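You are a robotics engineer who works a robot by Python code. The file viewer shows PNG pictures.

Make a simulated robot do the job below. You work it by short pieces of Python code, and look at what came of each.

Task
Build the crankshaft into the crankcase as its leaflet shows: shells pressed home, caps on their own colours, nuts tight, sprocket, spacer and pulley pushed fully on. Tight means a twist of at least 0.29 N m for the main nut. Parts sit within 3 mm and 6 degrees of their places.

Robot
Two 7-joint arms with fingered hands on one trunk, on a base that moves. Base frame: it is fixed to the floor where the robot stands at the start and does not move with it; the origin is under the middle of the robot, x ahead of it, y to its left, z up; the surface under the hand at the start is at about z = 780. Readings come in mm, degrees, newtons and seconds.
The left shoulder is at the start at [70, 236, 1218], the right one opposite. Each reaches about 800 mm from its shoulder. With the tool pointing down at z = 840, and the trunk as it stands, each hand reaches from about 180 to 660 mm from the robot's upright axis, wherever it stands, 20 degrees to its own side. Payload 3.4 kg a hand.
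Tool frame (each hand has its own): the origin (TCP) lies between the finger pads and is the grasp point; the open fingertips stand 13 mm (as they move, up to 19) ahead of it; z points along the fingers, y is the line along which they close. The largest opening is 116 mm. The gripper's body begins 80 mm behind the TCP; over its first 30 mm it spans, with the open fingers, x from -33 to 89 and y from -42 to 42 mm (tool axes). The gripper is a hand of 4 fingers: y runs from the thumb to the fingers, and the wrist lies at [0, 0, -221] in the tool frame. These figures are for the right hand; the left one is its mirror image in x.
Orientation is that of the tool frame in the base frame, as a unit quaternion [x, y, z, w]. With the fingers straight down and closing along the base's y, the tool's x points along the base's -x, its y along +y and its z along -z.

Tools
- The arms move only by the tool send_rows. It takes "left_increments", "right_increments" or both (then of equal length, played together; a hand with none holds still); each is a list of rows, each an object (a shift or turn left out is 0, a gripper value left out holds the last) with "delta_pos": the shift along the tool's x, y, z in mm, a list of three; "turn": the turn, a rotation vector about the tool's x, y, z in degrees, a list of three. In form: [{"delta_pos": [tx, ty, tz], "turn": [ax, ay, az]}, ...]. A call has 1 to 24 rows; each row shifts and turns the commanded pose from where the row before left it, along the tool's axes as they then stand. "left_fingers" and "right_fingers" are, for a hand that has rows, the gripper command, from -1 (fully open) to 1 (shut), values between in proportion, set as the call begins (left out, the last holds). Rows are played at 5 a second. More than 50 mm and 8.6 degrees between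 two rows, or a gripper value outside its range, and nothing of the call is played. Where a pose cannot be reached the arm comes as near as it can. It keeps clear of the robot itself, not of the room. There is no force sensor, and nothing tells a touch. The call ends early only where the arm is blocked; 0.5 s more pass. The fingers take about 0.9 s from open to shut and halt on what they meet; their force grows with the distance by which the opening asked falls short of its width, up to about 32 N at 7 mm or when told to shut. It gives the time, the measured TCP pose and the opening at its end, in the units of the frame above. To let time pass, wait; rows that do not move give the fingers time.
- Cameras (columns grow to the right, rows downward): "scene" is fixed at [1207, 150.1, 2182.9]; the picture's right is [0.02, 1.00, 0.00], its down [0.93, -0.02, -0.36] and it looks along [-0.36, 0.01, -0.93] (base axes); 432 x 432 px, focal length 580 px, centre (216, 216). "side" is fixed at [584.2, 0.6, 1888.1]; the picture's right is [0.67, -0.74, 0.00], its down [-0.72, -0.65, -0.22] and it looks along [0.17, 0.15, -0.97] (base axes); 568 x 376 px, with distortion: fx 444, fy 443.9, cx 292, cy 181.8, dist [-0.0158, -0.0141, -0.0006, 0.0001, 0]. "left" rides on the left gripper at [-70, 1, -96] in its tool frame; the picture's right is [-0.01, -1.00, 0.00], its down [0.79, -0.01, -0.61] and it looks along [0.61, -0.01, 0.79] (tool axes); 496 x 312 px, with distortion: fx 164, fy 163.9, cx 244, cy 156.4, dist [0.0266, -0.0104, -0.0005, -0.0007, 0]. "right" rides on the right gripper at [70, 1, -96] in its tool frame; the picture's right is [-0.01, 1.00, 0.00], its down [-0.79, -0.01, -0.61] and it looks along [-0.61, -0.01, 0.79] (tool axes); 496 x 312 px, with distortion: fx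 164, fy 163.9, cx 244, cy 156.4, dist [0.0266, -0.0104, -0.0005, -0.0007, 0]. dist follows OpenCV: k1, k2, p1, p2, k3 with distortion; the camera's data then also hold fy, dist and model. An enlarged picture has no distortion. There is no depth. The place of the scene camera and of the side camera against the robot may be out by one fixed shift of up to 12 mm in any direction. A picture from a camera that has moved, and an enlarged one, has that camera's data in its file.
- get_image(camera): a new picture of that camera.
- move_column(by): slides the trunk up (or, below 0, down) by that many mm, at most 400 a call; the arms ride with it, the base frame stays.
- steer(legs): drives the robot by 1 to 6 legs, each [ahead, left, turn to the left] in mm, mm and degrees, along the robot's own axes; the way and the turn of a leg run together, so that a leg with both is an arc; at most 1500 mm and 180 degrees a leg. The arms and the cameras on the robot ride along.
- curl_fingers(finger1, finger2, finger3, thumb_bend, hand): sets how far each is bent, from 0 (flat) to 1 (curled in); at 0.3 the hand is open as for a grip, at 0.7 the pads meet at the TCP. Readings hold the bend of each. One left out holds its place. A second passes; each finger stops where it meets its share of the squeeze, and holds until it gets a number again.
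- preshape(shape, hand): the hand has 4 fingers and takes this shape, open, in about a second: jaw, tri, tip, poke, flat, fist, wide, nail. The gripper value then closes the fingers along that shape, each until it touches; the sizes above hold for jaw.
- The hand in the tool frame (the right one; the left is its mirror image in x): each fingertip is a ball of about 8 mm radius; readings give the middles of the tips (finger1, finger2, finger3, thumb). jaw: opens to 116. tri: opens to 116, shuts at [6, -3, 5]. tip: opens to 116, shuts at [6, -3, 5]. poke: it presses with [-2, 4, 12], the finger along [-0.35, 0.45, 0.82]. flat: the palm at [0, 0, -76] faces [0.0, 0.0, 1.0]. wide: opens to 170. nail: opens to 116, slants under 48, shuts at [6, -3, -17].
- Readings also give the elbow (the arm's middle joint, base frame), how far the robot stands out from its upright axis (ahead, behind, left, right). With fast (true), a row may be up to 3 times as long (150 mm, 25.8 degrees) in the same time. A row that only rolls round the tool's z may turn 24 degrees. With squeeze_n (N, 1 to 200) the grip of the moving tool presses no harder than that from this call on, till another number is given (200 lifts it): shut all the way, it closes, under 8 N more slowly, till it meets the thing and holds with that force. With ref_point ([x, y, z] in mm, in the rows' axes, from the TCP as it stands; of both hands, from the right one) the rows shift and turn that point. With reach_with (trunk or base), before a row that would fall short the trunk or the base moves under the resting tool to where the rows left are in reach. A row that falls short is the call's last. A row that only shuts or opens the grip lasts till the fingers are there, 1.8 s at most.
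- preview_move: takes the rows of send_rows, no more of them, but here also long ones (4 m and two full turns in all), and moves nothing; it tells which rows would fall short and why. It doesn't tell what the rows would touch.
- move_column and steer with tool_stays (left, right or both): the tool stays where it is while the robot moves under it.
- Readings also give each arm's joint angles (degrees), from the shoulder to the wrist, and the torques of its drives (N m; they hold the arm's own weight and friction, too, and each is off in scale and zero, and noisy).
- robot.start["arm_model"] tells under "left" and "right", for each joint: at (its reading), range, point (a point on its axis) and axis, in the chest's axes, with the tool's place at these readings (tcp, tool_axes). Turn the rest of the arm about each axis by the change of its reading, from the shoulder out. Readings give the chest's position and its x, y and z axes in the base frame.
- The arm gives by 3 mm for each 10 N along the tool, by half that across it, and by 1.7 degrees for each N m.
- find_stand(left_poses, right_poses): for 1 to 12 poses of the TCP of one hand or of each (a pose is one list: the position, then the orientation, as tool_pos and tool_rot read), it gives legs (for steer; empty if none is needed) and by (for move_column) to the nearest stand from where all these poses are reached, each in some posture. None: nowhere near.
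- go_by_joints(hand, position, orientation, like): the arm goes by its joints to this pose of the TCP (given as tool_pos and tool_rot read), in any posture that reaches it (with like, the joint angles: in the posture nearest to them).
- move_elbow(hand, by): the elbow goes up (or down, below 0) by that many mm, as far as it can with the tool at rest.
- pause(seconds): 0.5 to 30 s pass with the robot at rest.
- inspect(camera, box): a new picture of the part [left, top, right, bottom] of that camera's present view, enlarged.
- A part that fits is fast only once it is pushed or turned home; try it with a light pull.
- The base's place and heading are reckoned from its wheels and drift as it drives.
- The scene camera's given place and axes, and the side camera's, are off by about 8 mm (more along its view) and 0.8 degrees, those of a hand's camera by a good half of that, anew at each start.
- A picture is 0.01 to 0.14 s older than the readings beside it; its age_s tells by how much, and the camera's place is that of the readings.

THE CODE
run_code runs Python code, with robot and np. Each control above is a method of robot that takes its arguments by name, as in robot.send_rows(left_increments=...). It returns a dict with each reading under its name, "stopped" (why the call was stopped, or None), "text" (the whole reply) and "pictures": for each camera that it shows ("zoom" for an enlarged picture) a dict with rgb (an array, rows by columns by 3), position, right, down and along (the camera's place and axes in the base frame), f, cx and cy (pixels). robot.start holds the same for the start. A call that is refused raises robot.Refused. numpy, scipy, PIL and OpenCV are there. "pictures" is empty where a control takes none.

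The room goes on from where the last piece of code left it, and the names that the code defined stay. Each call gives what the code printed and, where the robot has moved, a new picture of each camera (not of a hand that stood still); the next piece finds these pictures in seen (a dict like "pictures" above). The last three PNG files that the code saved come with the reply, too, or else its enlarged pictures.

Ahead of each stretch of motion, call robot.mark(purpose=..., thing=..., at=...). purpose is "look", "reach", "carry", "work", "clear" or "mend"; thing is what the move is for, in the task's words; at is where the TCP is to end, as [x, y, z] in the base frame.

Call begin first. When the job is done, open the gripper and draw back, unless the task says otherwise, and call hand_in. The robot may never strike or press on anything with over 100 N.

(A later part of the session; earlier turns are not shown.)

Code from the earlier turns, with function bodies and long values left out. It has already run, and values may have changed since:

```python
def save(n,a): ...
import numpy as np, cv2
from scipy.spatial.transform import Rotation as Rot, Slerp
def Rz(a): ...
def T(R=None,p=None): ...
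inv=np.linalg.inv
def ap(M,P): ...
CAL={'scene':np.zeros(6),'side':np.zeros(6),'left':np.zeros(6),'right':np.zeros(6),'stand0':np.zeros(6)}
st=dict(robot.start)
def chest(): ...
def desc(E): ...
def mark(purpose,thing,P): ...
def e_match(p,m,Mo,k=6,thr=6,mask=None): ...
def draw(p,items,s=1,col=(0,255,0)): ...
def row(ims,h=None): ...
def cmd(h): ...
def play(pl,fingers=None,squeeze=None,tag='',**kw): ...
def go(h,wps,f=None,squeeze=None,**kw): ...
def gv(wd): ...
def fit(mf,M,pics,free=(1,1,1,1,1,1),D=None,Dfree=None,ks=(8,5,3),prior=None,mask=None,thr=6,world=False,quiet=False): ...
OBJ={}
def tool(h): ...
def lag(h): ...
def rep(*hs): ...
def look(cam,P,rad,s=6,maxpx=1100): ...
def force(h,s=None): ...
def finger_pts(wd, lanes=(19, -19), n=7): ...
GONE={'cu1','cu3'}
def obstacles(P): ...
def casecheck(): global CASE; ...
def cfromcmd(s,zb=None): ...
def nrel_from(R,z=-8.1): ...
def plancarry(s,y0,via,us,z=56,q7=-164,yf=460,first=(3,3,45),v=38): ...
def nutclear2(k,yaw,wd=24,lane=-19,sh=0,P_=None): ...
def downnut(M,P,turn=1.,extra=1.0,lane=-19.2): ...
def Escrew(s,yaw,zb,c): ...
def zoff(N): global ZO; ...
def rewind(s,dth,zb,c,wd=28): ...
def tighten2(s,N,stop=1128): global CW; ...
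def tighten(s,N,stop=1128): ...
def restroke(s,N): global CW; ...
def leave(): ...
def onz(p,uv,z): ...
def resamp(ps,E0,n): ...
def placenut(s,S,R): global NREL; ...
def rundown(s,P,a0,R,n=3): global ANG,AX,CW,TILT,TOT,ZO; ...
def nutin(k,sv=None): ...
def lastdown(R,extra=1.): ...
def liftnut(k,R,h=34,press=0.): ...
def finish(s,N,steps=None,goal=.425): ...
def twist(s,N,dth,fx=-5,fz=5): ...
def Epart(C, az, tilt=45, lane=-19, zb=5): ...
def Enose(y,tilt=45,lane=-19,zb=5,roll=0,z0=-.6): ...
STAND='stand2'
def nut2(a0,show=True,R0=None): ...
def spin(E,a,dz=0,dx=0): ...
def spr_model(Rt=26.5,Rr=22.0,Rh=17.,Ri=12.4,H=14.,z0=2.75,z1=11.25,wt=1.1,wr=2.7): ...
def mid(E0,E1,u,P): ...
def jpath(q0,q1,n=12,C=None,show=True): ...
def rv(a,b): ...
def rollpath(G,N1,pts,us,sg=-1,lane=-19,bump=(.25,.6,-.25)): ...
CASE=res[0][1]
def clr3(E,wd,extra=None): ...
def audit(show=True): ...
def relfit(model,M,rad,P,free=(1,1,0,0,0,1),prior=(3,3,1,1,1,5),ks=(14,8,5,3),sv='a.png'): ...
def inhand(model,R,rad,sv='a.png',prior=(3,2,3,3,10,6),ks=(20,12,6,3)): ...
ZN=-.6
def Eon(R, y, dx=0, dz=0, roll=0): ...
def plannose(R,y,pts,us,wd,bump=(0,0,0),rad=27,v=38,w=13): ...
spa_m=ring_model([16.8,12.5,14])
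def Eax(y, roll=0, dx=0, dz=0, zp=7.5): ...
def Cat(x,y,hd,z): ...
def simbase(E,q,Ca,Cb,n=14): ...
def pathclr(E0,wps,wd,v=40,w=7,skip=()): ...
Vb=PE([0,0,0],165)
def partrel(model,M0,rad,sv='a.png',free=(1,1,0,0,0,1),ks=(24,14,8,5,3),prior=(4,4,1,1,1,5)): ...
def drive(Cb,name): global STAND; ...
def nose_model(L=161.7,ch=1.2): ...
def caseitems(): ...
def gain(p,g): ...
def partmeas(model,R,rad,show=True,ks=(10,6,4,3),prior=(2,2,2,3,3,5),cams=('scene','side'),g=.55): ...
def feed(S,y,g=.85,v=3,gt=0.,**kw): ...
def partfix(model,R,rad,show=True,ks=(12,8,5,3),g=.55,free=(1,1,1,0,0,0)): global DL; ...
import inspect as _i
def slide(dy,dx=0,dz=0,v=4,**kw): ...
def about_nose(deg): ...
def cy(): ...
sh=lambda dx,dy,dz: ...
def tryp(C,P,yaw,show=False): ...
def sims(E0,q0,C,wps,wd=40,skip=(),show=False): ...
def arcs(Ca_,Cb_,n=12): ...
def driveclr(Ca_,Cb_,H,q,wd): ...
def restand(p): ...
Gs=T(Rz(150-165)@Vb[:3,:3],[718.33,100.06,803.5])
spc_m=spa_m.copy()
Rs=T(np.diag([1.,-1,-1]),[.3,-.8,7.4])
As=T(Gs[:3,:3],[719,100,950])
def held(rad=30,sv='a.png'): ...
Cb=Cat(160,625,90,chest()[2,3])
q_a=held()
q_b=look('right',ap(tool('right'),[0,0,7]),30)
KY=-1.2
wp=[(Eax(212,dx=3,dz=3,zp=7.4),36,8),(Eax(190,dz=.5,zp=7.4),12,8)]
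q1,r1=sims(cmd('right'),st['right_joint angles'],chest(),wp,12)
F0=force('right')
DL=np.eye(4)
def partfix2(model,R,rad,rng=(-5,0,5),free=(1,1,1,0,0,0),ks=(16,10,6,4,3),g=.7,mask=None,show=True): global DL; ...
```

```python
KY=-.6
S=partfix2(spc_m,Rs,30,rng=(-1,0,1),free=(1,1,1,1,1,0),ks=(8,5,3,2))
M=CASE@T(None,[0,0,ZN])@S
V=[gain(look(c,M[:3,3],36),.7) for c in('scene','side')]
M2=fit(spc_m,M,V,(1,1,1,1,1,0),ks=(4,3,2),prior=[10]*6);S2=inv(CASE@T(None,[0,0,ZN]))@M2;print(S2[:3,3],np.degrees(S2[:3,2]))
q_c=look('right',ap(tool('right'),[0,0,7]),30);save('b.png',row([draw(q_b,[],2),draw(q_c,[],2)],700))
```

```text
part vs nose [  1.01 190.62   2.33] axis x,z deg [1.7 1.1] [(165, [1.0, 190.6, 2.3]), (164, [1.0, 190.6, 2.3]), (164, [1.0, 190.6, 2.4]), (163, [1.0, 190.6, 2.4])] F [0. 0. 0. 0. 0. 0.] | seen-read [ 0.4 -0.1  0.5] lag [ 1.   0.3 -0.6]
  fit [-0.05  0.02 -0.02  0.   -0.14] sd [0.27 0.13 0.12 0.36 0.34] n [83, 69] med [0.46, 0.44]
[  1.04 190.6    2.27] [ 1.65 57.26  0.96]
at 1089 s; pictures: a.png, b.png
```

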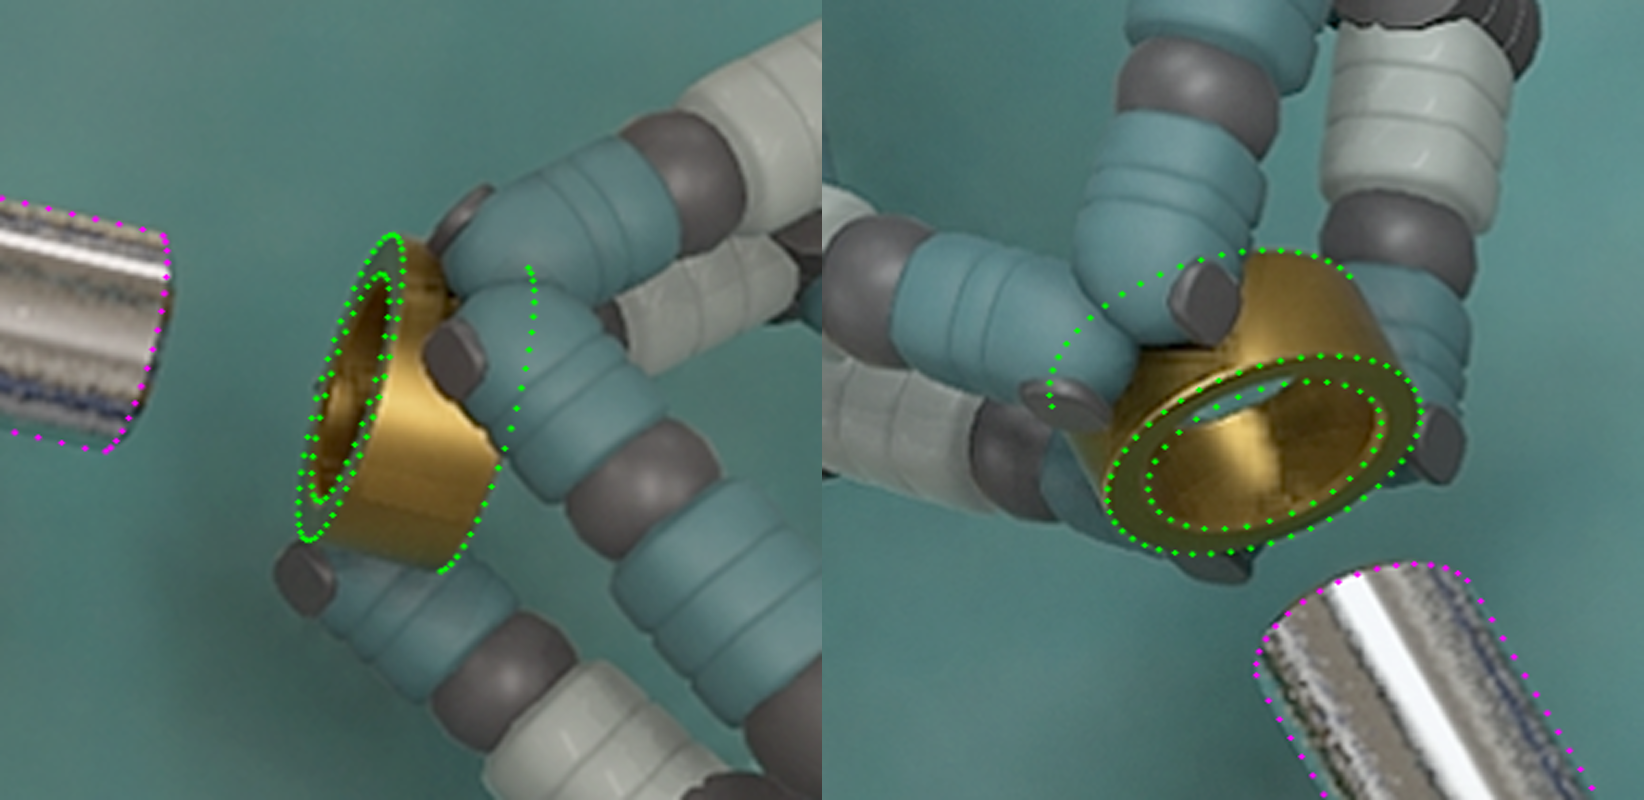

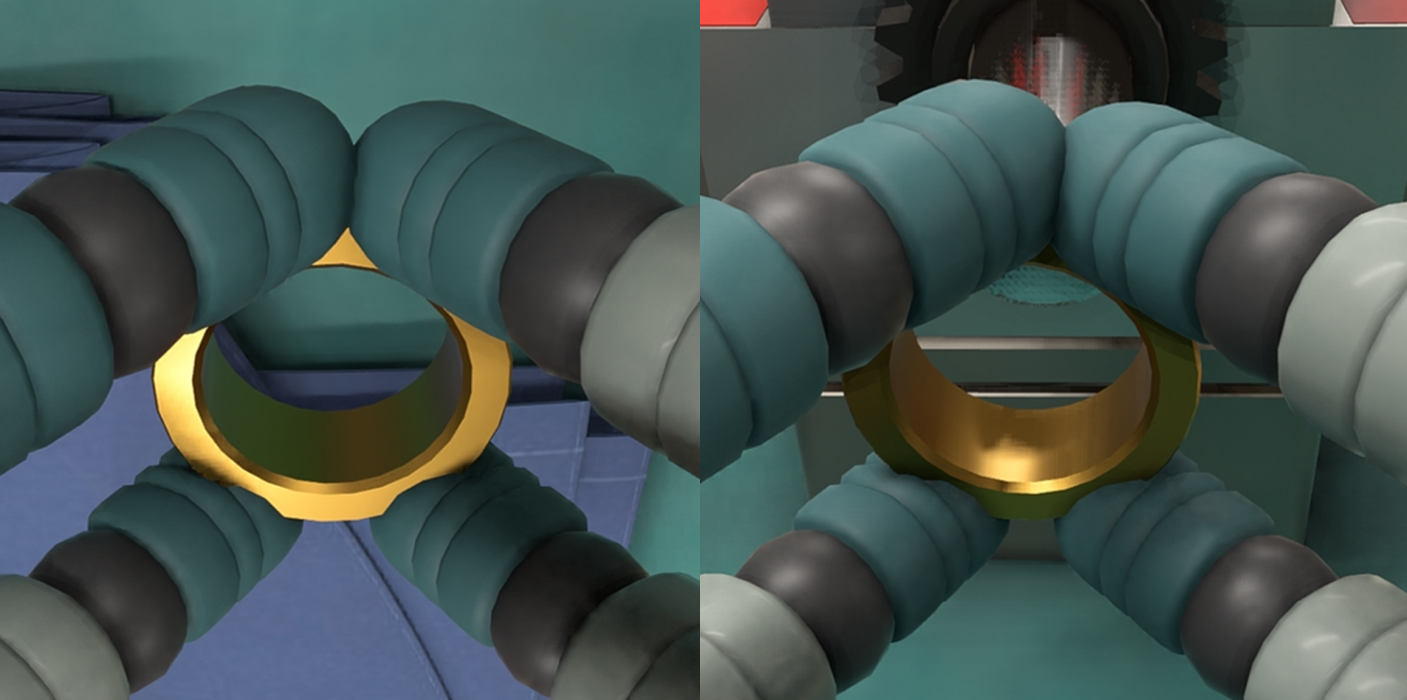

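```python
Rs=inv(DL@tool('right'))@M2;Rs=T(Rs[:3,:3],Rs[:3,3]);print(Rs.round(2))
feed(S2,171.5,g=.9,v=5,gt=.7)
S=partfix2(spc_m,Rs,30,rng=(-1,0,1),free=(1,1,1,1,1,0),ks=(8,5,3,2));print(st['right_fingertips'])
```

```text
[[ 1.   -0.    0.02  0.25]
 [ 0.   -1.   -0.04 -0.82]
 [ 0.02  0.04 -1.    7.42]
 [ 0.    0.    0.    1.  ]]
part vs nose [  1.28 171.33  -0.29] axis x,z deg [1.7 1. ] [(138, [1.3, 171.3, -0.3]), (138, [1.3, 171.3, -0.2]), (138, [1.4, 171.3, -0.2]), (137, [1.3, 171.3, -0.2])] F [-0.9  0.6 -1.1  0.2  0.2  0. ] | seen-read [0.8 0.2 0.7] lag [ 0.2 -0.6 -0. ]
[[18.9, 7.0, 2.3], [-19.3, 8.3, 2.6], [-18.9, -13.2, 3.6], [21.0, -5.6, 0.8]]
at 1091 s; pictures: scene, right, side, a.png
```

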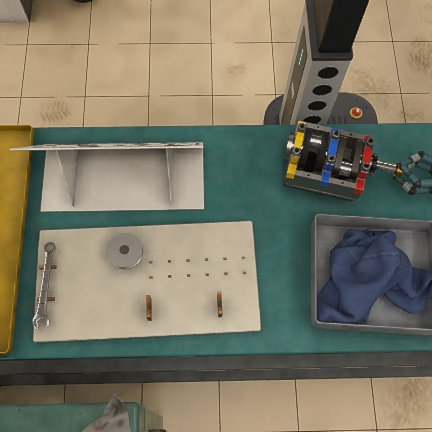

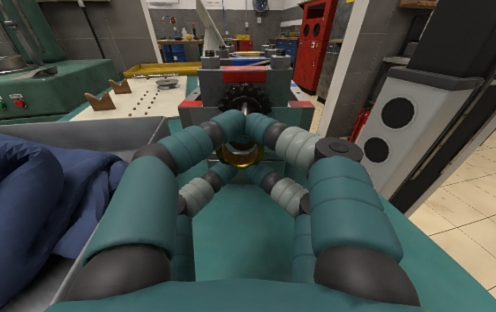

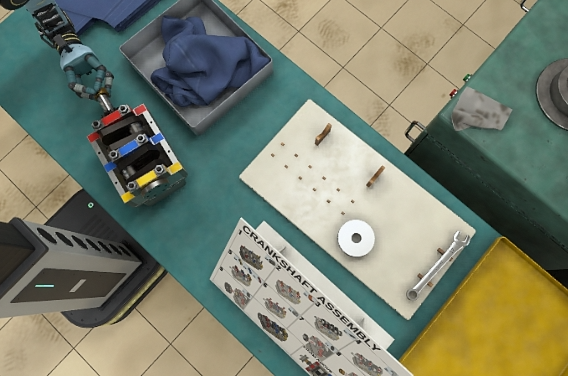

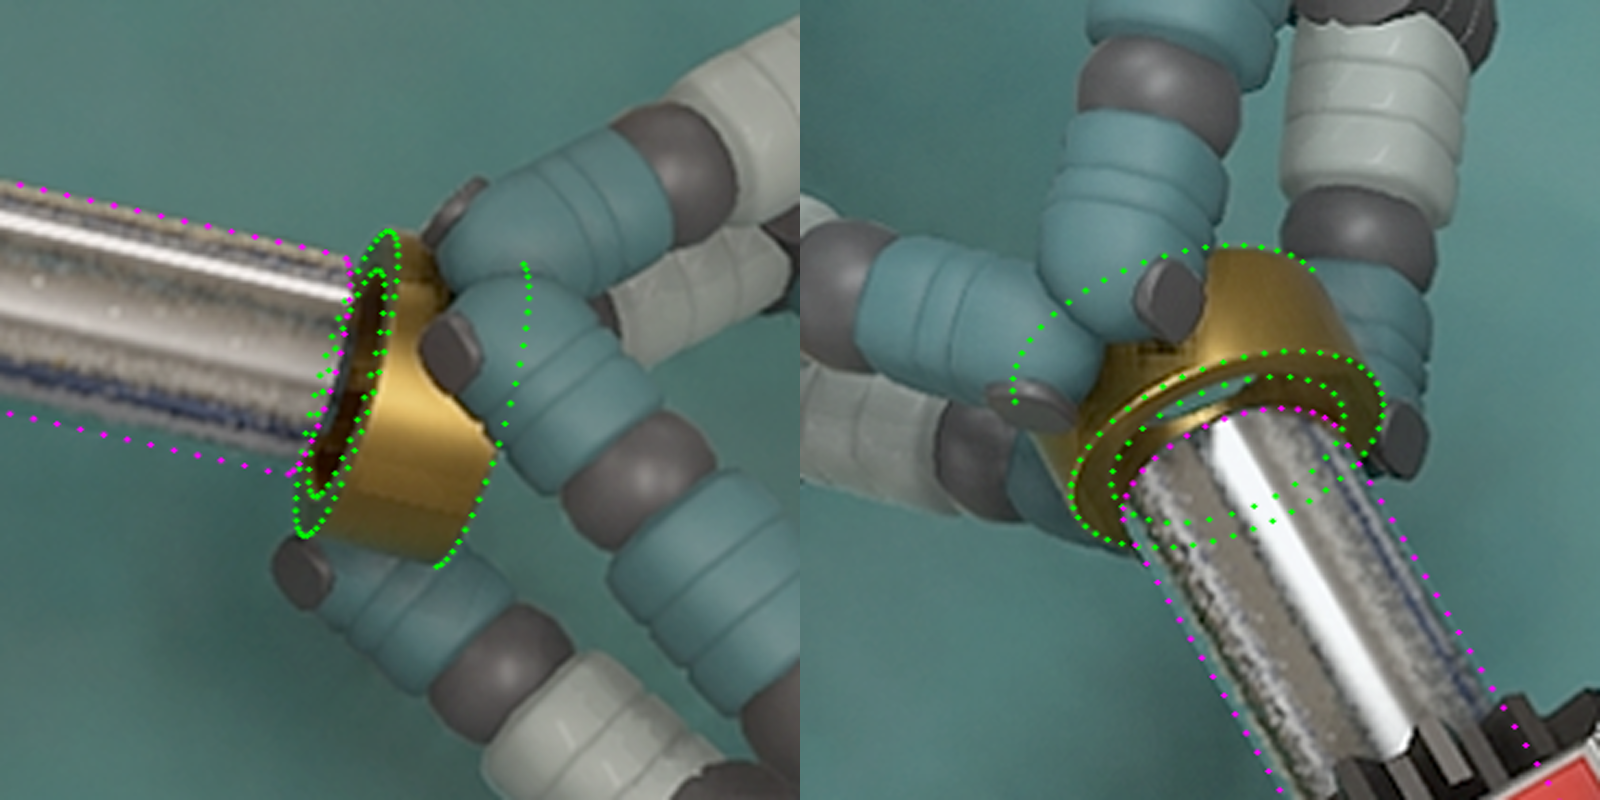

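```python
def target(S,y,g=.85,gt=0.):
    So=CASE@T(None,[0,0,ZN]);a=S[:3,2]*np.sign(S[1,2]);Rc=Rot.from_rotvec(gt*Rot.from_matrix(rv(a,np.array([0,1.,0]))).as_rotvec()).as_matrix()
    return So@T(None,[S[0,3]*(1-g),y,S[2,3]*(1-g)])@T(Rc)@T(None,-S[:3,3])@inv(So)@cmd('right')
go('right',[(target(S,170,.85,.4),1.2,2),(target(S,159,.85,.4),2.5,2)],sm=.7)
S=partfix2(spc_m,Rs,30,rng=(-2,0,2),free=(1,1,1,1,1,0),ks=(8,5,3,2));print(st['right_fingertips'],cy())
```

```text
part vs nose [ -0.17 159.41   0.59] axis x,z deg [ 0.8 -0.5] [(124, [-0.2, 159.4, 0.6]), (124, [-0.1, 159.4, 0.6]), (123, [-0.1, 159.4, 0.2]), (123, [-0.1, 159.4, 0.4])] F [ 0.3  0.   0.2 -0.1 -0.  -0. ] | seen-read [1.4 0.8 1.5] lag [0.1 0.1 0.2]
[[18.9, 7.0, 2.3], [-19.3, 8.3, 2.6], [-18.9, -13.2, 3.6], [21.0, -5.6, 0.8]] (array([ -2.37, 165.7 ,  -1.9 ]), array([ -2.24, 165.89,  -2.02]))
at 1093 s; pictures: scene, right, side, a.png
```

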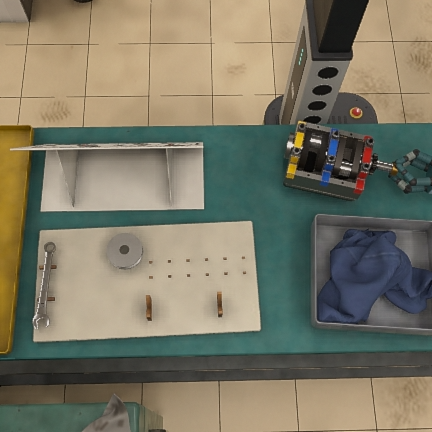

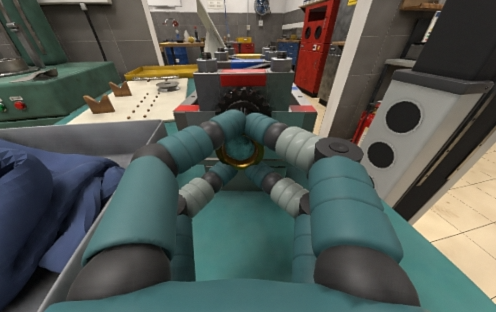

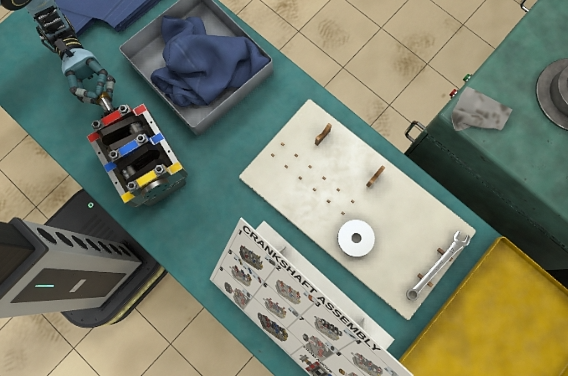

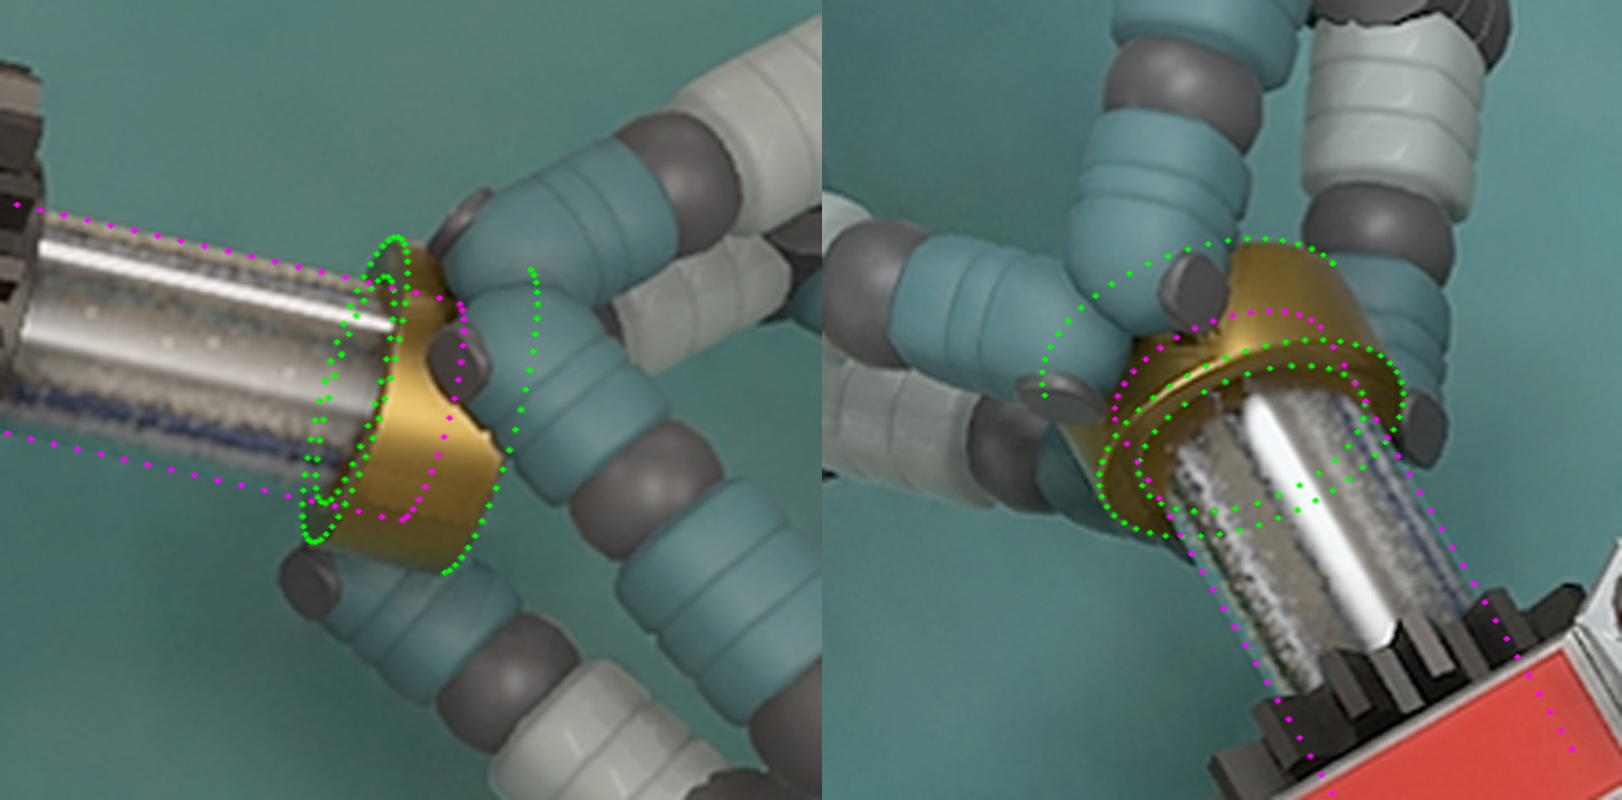

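```python
slide(-12,v=3.5);lg=np.array(lag('right'))[:3];print(lg,(force('right')-F0).round(1),st['right_fingertips'])
if lg[2]>-1.6:
    slide(-23,v=5)
S=partfix2(spc_m,Rs,30,rng=(-2,0,2),free=(1,1,1,0,0,0),ks=(8,5,3,2));print(st['right_fingertips'],cy())
```

```text
[ 0.13  0.01 -2.43] [-3.3  1.5  0.4 -0.1  0.3 -0.1] [[18.9, 7.0, 2.3], [-18.8, 6.8, 2.5], [-18.9, -13.2, 3.6], [21.0, -5.6, 0.8]]
part vs nose [ -0.13 148.87  -0.26] axis x,z deg [ 0.2 -0.2] [(126, [-0.1, 148.9, -0.3]), (126, [-0.1, 148.9, -0.2]), (125, [-0.1, 148.9, -0.3]), (125, [-0.1, 148.9, -0.3])] F [-3.3  1.5  0.4 -0.1  0.3 -0.1] | seen-read [ 1.1 -0.4  0.7] lag [ 0.1  0.  -2.4]
[[18.9, 7.0, 2.3], [-18.8, 6.8, 2.5], [-18.9, -13.2, 3.6], [21.0, -5.6, 0.8]] (array([ -2.33, 156.32,  -1.93]), array([ -2.24, 153.89,  -2.02]))
at 1094 s; pictures: scene, right, side, a.png
```

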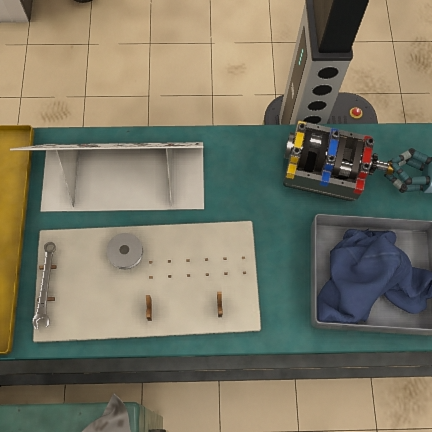

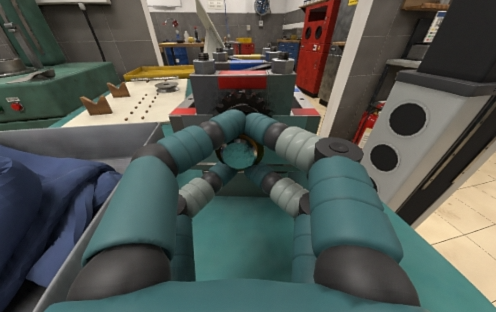

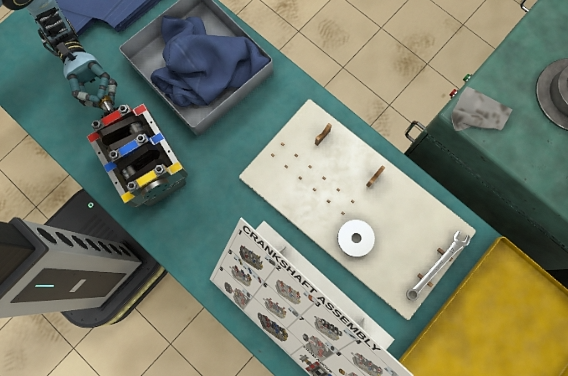

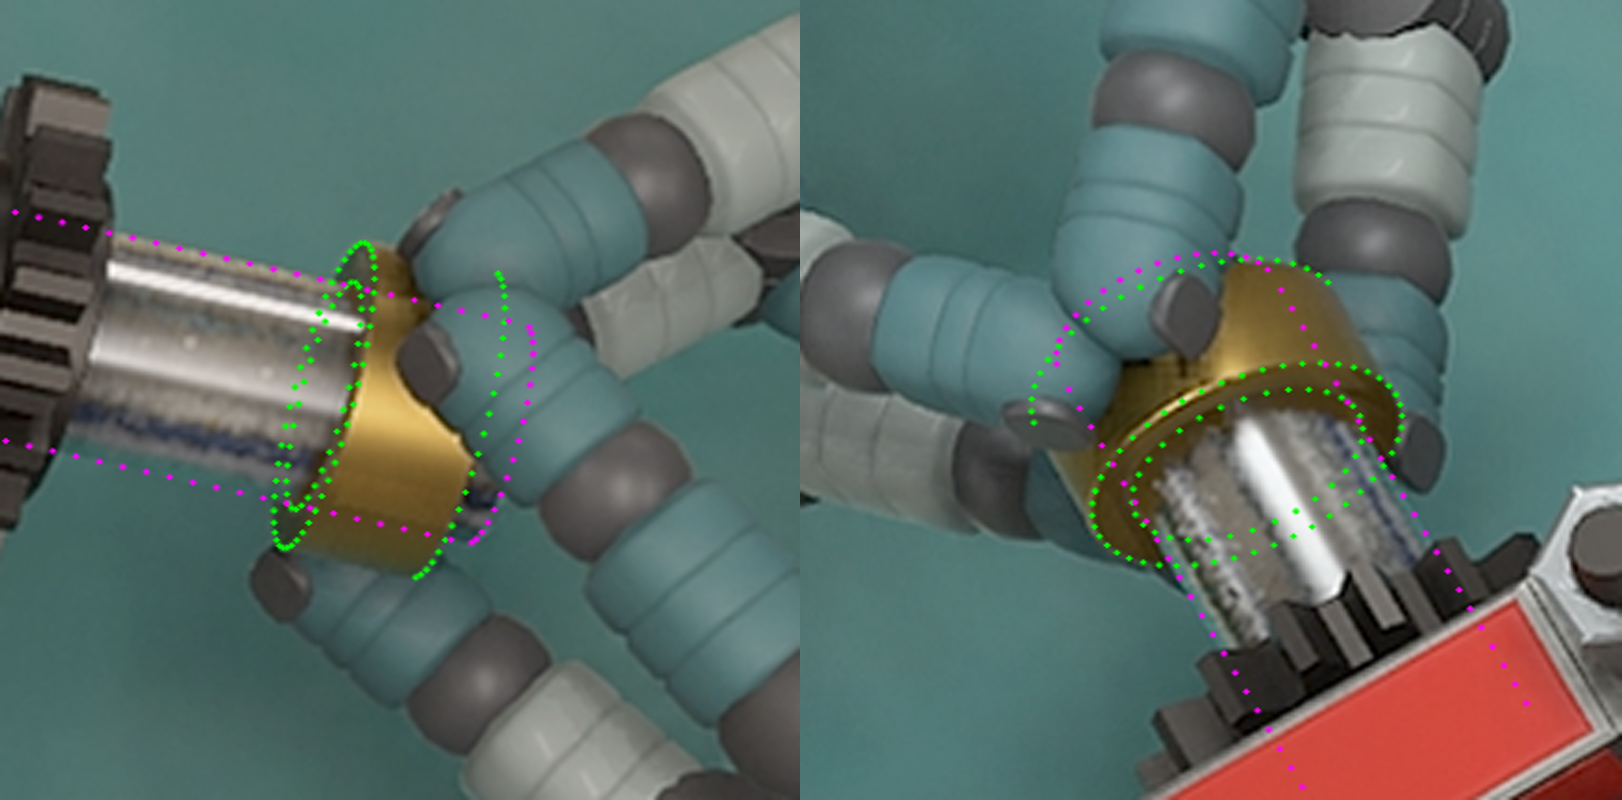

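```python
slide(-12,dz=.4,v=3.5)
S=partfix2(spc_m,Rs,30,rng=(-2,0,2),free=(1,1,1,0,0,0),ks=(8,5,3,2));print(st['right_fingertips'],cy())
```

```text
part vs nose [ -0.41 135.05   0.34] axis x,z deg [ 0.2 -0.1] [(116, [-0.4, 135.1, 0.3]), (115, [-0.4, 135.0, 0.5]), (114, [-0.4, 135.0, 0.7]), (113, [-0.4, 135.0, 0.6])] F [-0.8  1.5 -0.5  0.   0.3 -0. ] | seen-read [1.  0.3 1.5] lag [-0.5  0.2  0. ]
[[18.9, 7.0, 2.3], [-18.8, 6.8, 2.5], [-18.9, -13.2, 3.6], [21.0, -5.6, 0.8]] (array([ -2.41, 141.86,  -2.13]), array([ -2.24, 141.89,  -1.62]))
at 1096 s; pictures: scene, right, side, a.png
```

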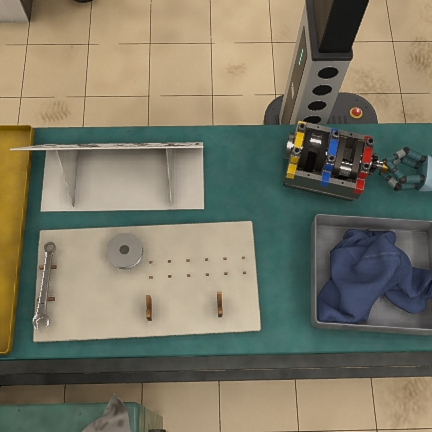

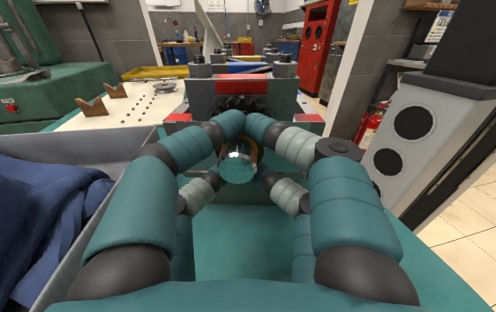

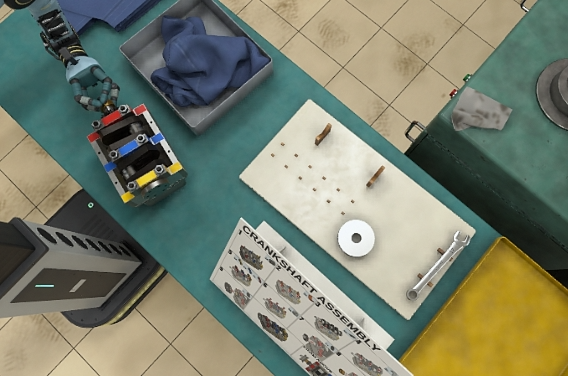

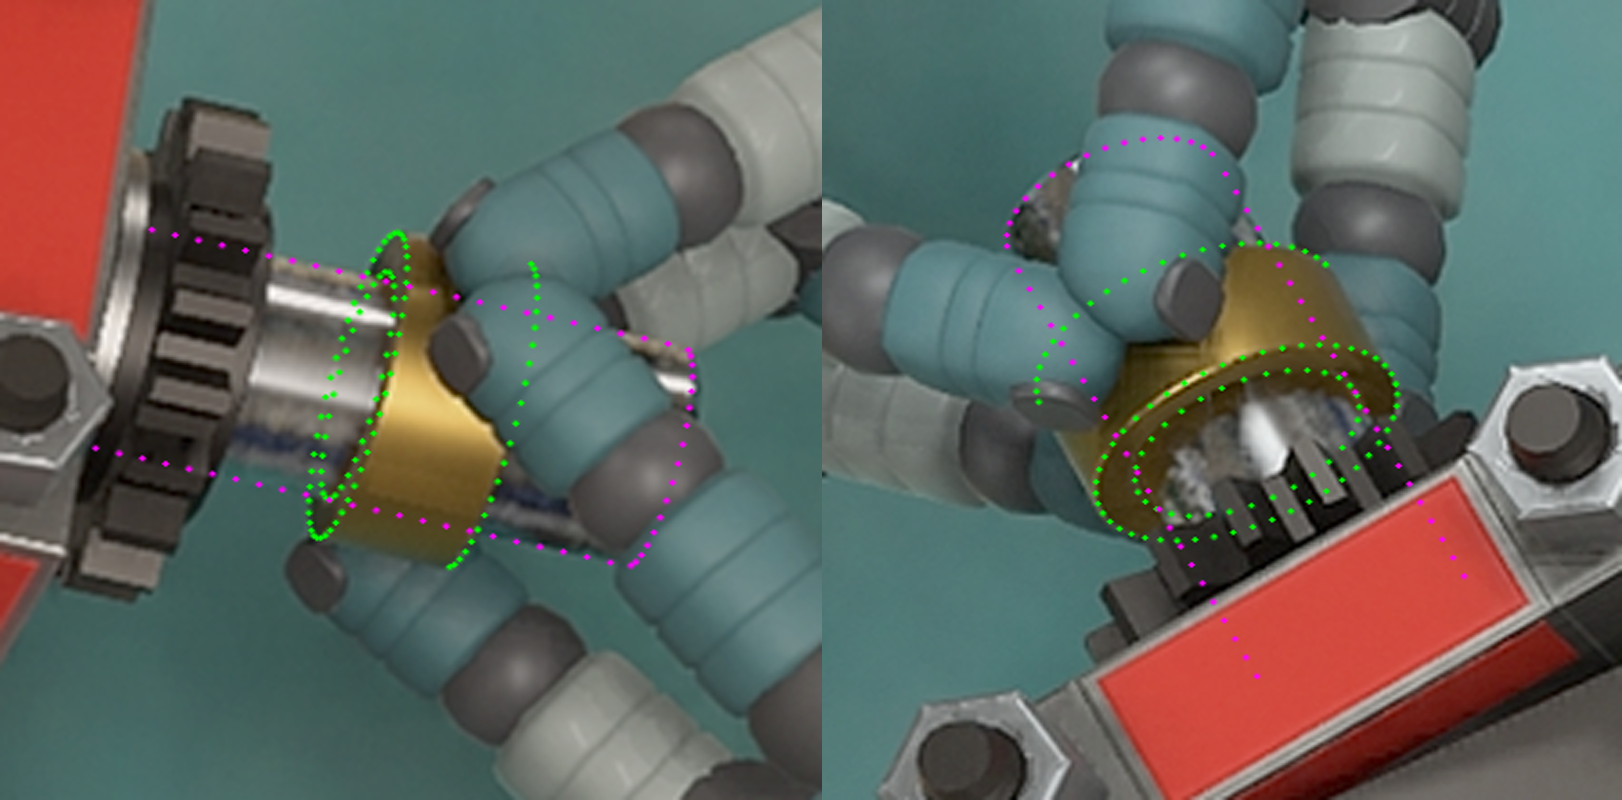

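```python
mark('work','spacer',Eax(121,zp=7.4)[:3,3])
c0=cmd('right');go('right',[(sh(0,-11,0)@c0,4,3),(sh(0,-19,0)@c0,2,3)],sm=.7)
S=partfix2(spc_m,Rs,30,rng=(-2,0,2),free=(1,1,1,0,0,0),ks=(8,5,3,2));print(st['right_fingertips'],cy());casecheck()
V5=gain(look('scene',ap(CASE,[0,115,0]),30),.55);save('b.png',row([draw(V5,[],2)],800))
```

```text
part vs nose [ -3.14 121.16   3.53] axis x,z deg [ 0.2 -0.2] [(84, [-3.1, 121.2, 3.5]), (74, [-0.4, 121.0, -0.7]), (73, [-0.4, 121.0, -0.7]), (72, [-0.4, 121.0, -0.7])] F [-0.9  0.6  8.8 -0.1  0.1 -0.1] | seen-read [-0.6  2.7  4.5] lag [-0.3  0.6 -3.3]
[[18.9, 7.0, 2.3], [-18.8, 6.8, 2.5], [-19.0, -12.0, 4.1], [21.0, -5.6, 0.8]] (array([ -2.91, 126.13,  -1.94]), array([ -2.24, 122.89,  -1.62]))
case moved [0.   0.05 0.  ]
at 1098 s; pictures: scene, right, side, a.png, b.png
```

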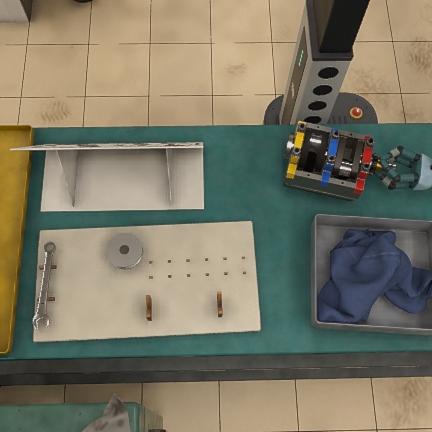

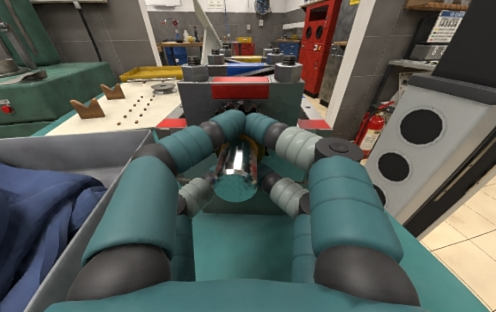

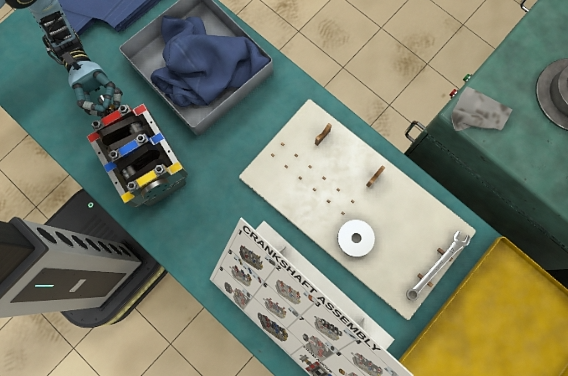

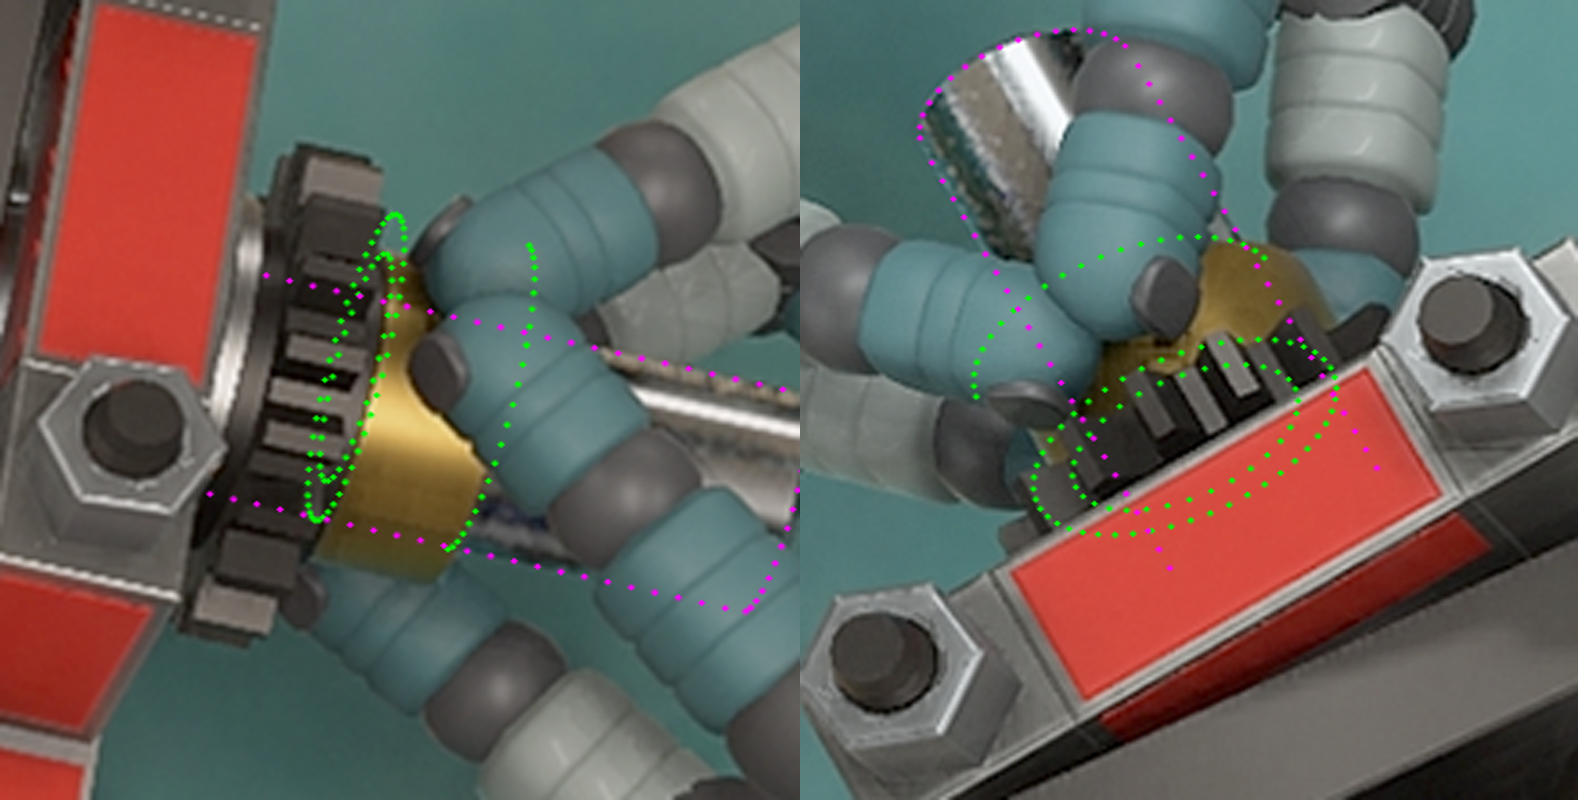

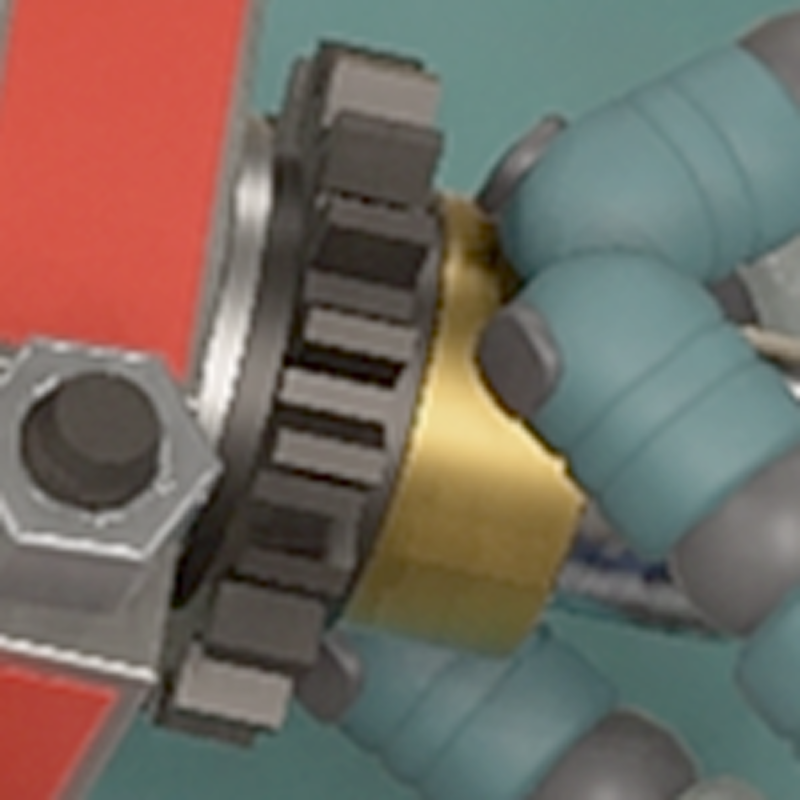

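```python
E0=cmd('right');q0=np.array(st['right_joint angles']);Cn=chest()
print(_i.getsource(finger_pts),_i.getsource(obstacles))
for (y,hd) in((120,62),(90,62),(120,56),(150,56),(60,66)):
  for yaw in(150,165):
    C=Cat(160,y,hd,Cn[2,3]);G=T(Rz(yaw-165)@Vb[:3,:3],[*OBJ['pul'][:2,3],805]);A=T(None,[0,0,950-805])@G;Hc=Cn@inv(C)@A
    w1=[(T(None,CASE[:3,1]*66)@E0,20,8),(Hc,40,8)]
    q1,r1=sims(E0,q0,Cn,w1,50,('nose',));q2,r2=sims(A,q1,C,[(G,25,7)],100,('tray','pul'))
    dc=driveclr(Cn,C,Hc,q1,100)
    print(y,hd,yaw,Hc[:3,3].round(),r1,'\n      ',r2,min(o[1][::-1] for o in dc),min(o[2] for o in dc),clr3(G,100,('tray','pul','bench')))
```

```text
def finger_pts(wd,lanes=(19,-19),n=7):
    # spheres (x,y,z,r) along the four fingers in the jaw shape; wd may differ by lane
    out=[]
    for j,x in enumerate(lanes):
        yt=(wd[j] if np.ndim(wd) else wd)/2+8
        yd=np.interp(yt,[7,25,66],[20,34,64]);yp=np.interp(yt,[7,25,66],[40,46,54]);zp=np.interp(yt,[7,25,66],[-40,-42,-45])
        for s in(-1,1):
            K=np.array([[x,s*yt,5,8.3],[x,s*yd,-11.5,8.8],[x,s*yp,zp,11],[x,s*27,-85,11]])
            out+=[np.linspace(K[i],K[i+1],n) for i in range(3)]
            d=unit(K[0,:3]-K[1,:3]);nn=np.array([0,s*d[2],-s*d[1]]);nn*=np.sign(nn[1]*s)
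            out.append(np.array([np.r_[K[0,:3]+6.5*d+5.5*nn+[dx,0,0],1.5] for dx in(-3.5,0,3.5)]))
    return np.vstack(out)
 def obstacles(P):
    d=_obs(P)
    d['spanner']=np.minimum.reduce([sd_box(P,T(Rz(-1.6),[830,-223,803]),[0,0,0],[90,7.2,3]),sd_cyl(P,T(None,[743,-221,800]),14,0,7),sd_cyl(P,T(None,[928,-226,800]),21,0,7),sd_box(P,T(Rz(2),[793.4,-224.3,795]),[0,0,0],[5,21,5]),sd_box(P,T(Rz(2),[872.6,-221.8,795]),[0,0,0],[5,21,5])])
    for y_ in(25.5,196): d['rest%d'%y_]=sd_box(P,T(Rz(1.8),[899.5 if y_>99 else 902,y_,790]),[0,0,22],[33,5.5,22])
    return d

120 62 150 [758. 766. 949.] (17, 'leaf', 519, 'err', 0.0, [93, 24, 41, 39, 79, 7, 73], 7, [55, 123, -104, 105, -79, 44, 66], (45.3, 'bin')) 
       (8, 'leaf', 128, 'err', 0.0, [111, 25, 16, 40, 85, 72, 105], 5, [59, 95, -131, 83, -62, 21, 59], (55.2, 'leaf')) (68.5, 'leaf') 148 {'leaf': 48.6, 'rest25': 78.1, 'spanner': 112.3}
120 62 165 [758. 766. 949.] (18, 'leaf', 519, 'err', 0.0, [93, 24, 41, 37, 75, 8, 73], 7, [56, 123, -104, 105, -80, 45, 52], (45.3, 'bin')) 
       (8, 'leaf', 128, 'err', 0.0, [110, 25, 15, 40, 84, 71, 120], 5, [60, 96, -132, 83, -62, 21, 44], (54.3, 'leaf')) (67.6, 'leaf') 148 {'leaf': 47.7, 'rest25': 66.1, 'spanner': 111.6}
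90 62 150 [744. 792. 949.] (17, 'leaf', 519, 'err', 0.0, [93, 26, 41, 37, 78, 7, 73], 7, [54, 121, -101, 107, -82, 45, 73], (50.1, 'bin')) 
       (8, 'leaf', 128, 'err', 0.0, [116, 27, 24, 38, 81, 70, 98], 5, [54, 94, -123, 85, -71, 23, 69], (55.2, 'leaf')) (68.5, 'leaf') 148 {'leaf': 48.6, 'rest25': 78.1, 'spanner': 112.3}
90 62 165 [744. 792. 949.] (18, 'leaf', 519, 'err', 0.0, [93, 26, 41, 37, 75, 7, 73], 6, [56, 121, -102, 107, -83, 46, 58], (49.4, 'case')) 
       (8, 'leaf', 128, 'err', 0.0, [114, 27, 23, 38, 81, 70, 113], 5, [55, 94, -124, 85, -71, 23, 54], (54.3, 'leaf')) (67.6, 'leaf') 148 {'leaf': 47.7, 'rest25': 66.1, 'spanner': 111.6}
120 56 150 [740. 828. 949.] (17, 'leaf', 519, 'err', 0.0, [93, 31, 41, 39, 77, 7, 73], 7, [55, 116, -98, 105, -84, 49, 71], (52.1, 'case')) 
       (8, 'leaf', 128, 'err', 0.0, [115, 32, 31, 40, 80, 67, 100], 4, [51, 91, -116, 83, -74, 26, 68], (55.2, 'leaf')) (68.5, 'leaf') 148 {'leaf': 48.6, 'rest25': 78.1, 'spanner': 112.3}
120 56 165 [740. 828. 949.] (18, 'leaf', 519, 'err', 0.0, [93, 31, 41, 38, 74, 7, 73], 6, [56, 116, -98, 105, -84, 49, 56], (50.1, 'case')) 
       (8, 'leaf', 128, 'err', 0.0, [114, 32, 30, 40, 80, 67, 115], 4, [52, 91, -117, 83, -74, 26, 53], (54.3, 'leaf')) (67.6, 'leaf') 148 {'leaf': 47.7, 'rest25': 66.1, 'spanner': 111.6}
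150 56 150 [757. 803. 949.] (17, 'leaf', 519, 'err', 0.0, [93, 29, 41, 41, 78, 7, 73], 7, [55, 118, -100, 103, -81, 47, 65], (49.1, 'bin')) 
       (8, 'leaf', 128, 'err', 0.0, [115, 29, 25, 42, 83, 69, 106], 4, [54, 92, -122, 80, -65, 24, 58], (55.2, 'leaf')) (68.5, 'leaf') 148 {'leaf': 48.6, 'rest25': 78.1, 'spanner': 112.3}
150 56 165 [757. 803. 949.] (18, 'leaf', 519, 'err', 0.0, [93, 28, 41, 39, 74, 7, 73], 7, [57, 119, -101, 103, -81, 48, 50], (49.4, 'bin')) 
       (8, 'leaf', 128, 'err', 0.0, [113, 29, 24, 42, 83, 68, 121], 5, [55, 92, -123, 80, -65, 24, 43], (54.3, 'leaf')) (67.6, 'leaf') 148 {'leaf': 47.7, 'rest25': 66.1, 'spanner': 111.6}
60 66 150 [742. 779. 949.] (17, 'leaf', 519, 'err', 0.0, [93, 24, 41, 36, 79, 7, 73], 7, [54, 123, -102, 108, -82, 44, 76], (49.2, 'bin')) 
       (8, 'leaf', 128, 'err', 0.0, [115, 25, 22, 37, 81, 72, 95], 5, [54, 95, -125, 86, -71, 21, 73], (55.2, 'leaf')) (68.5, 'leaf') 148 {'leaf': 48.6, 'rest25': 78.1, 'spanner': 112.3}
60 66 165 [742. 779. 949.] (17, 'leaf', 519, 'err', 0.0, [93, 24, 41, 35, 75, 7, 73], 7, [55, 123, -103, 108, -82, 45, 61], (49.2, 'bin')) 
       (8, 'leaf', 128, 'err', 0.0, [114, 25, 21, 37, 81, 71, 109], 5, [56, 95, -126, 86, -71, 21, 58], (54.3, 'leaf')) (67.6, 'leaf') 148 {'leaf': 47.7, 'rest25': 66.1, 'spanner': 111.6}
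at 1098 s; pictures: none, as the robot has not moved
```

```python
Cp=Cat(160,90,62,Cn[2,3]);Gp=T(Rz(150-165)@Vb[:3,:3],[*OBJ['pul'][:2,3],805]);Ap=T(None,[0,0,950-805])@Gp;Hc=Cn@inv(Cp)@Ap
mark('clear','spacer',Hc[:3,3])
c0=cmd('right');c1=sh(0,4.2,0)@c0
play({'right':[sh(0,1.8,0)@c0,sh(0,3.4,0)@c0,c1,c1]},{'right':gv(46)})
print(st['right_fingertips'],st['right_grip_width'])
assert st['right_grip_width']>40
go('right',[(sh(0,62,0)@c1,20,8),(Hc,40,8)],f=gv(104));rep('right');print(st['right_fingertips'])
v=gain(look('scene',ap(CASE,[0,115,0]),30),.55);save('b.png',row([draw(V5,[],2),draw(v,[],2)],700))
```

```text
[[19.3, 31.2, 5.8], [-19.3, 30.9, 4.2], [-18.9, -31.9, 5.5], [19.0, -32.0, 5.0]] 47.1
right [743.1  793.3  948.25] yaw 178.5 tilt 0.5 az -108 w 103.5 q [  55  120 -101  106  -82   46   73] elbow [ 644.  597. 1382.] leaf 554 lag [-0.81  0.72  0.59 -0.07  0.32 -0.38] t 1102.8 cz 1322.0
[[19.0, 60.0, 5.6], [-18.5, 59.2, 5.5], [-18.5, -60.1, 5.2], [18.3, -60.0, 4.5]]
at 1103 s; pictures: scene, right, side, b.png
```

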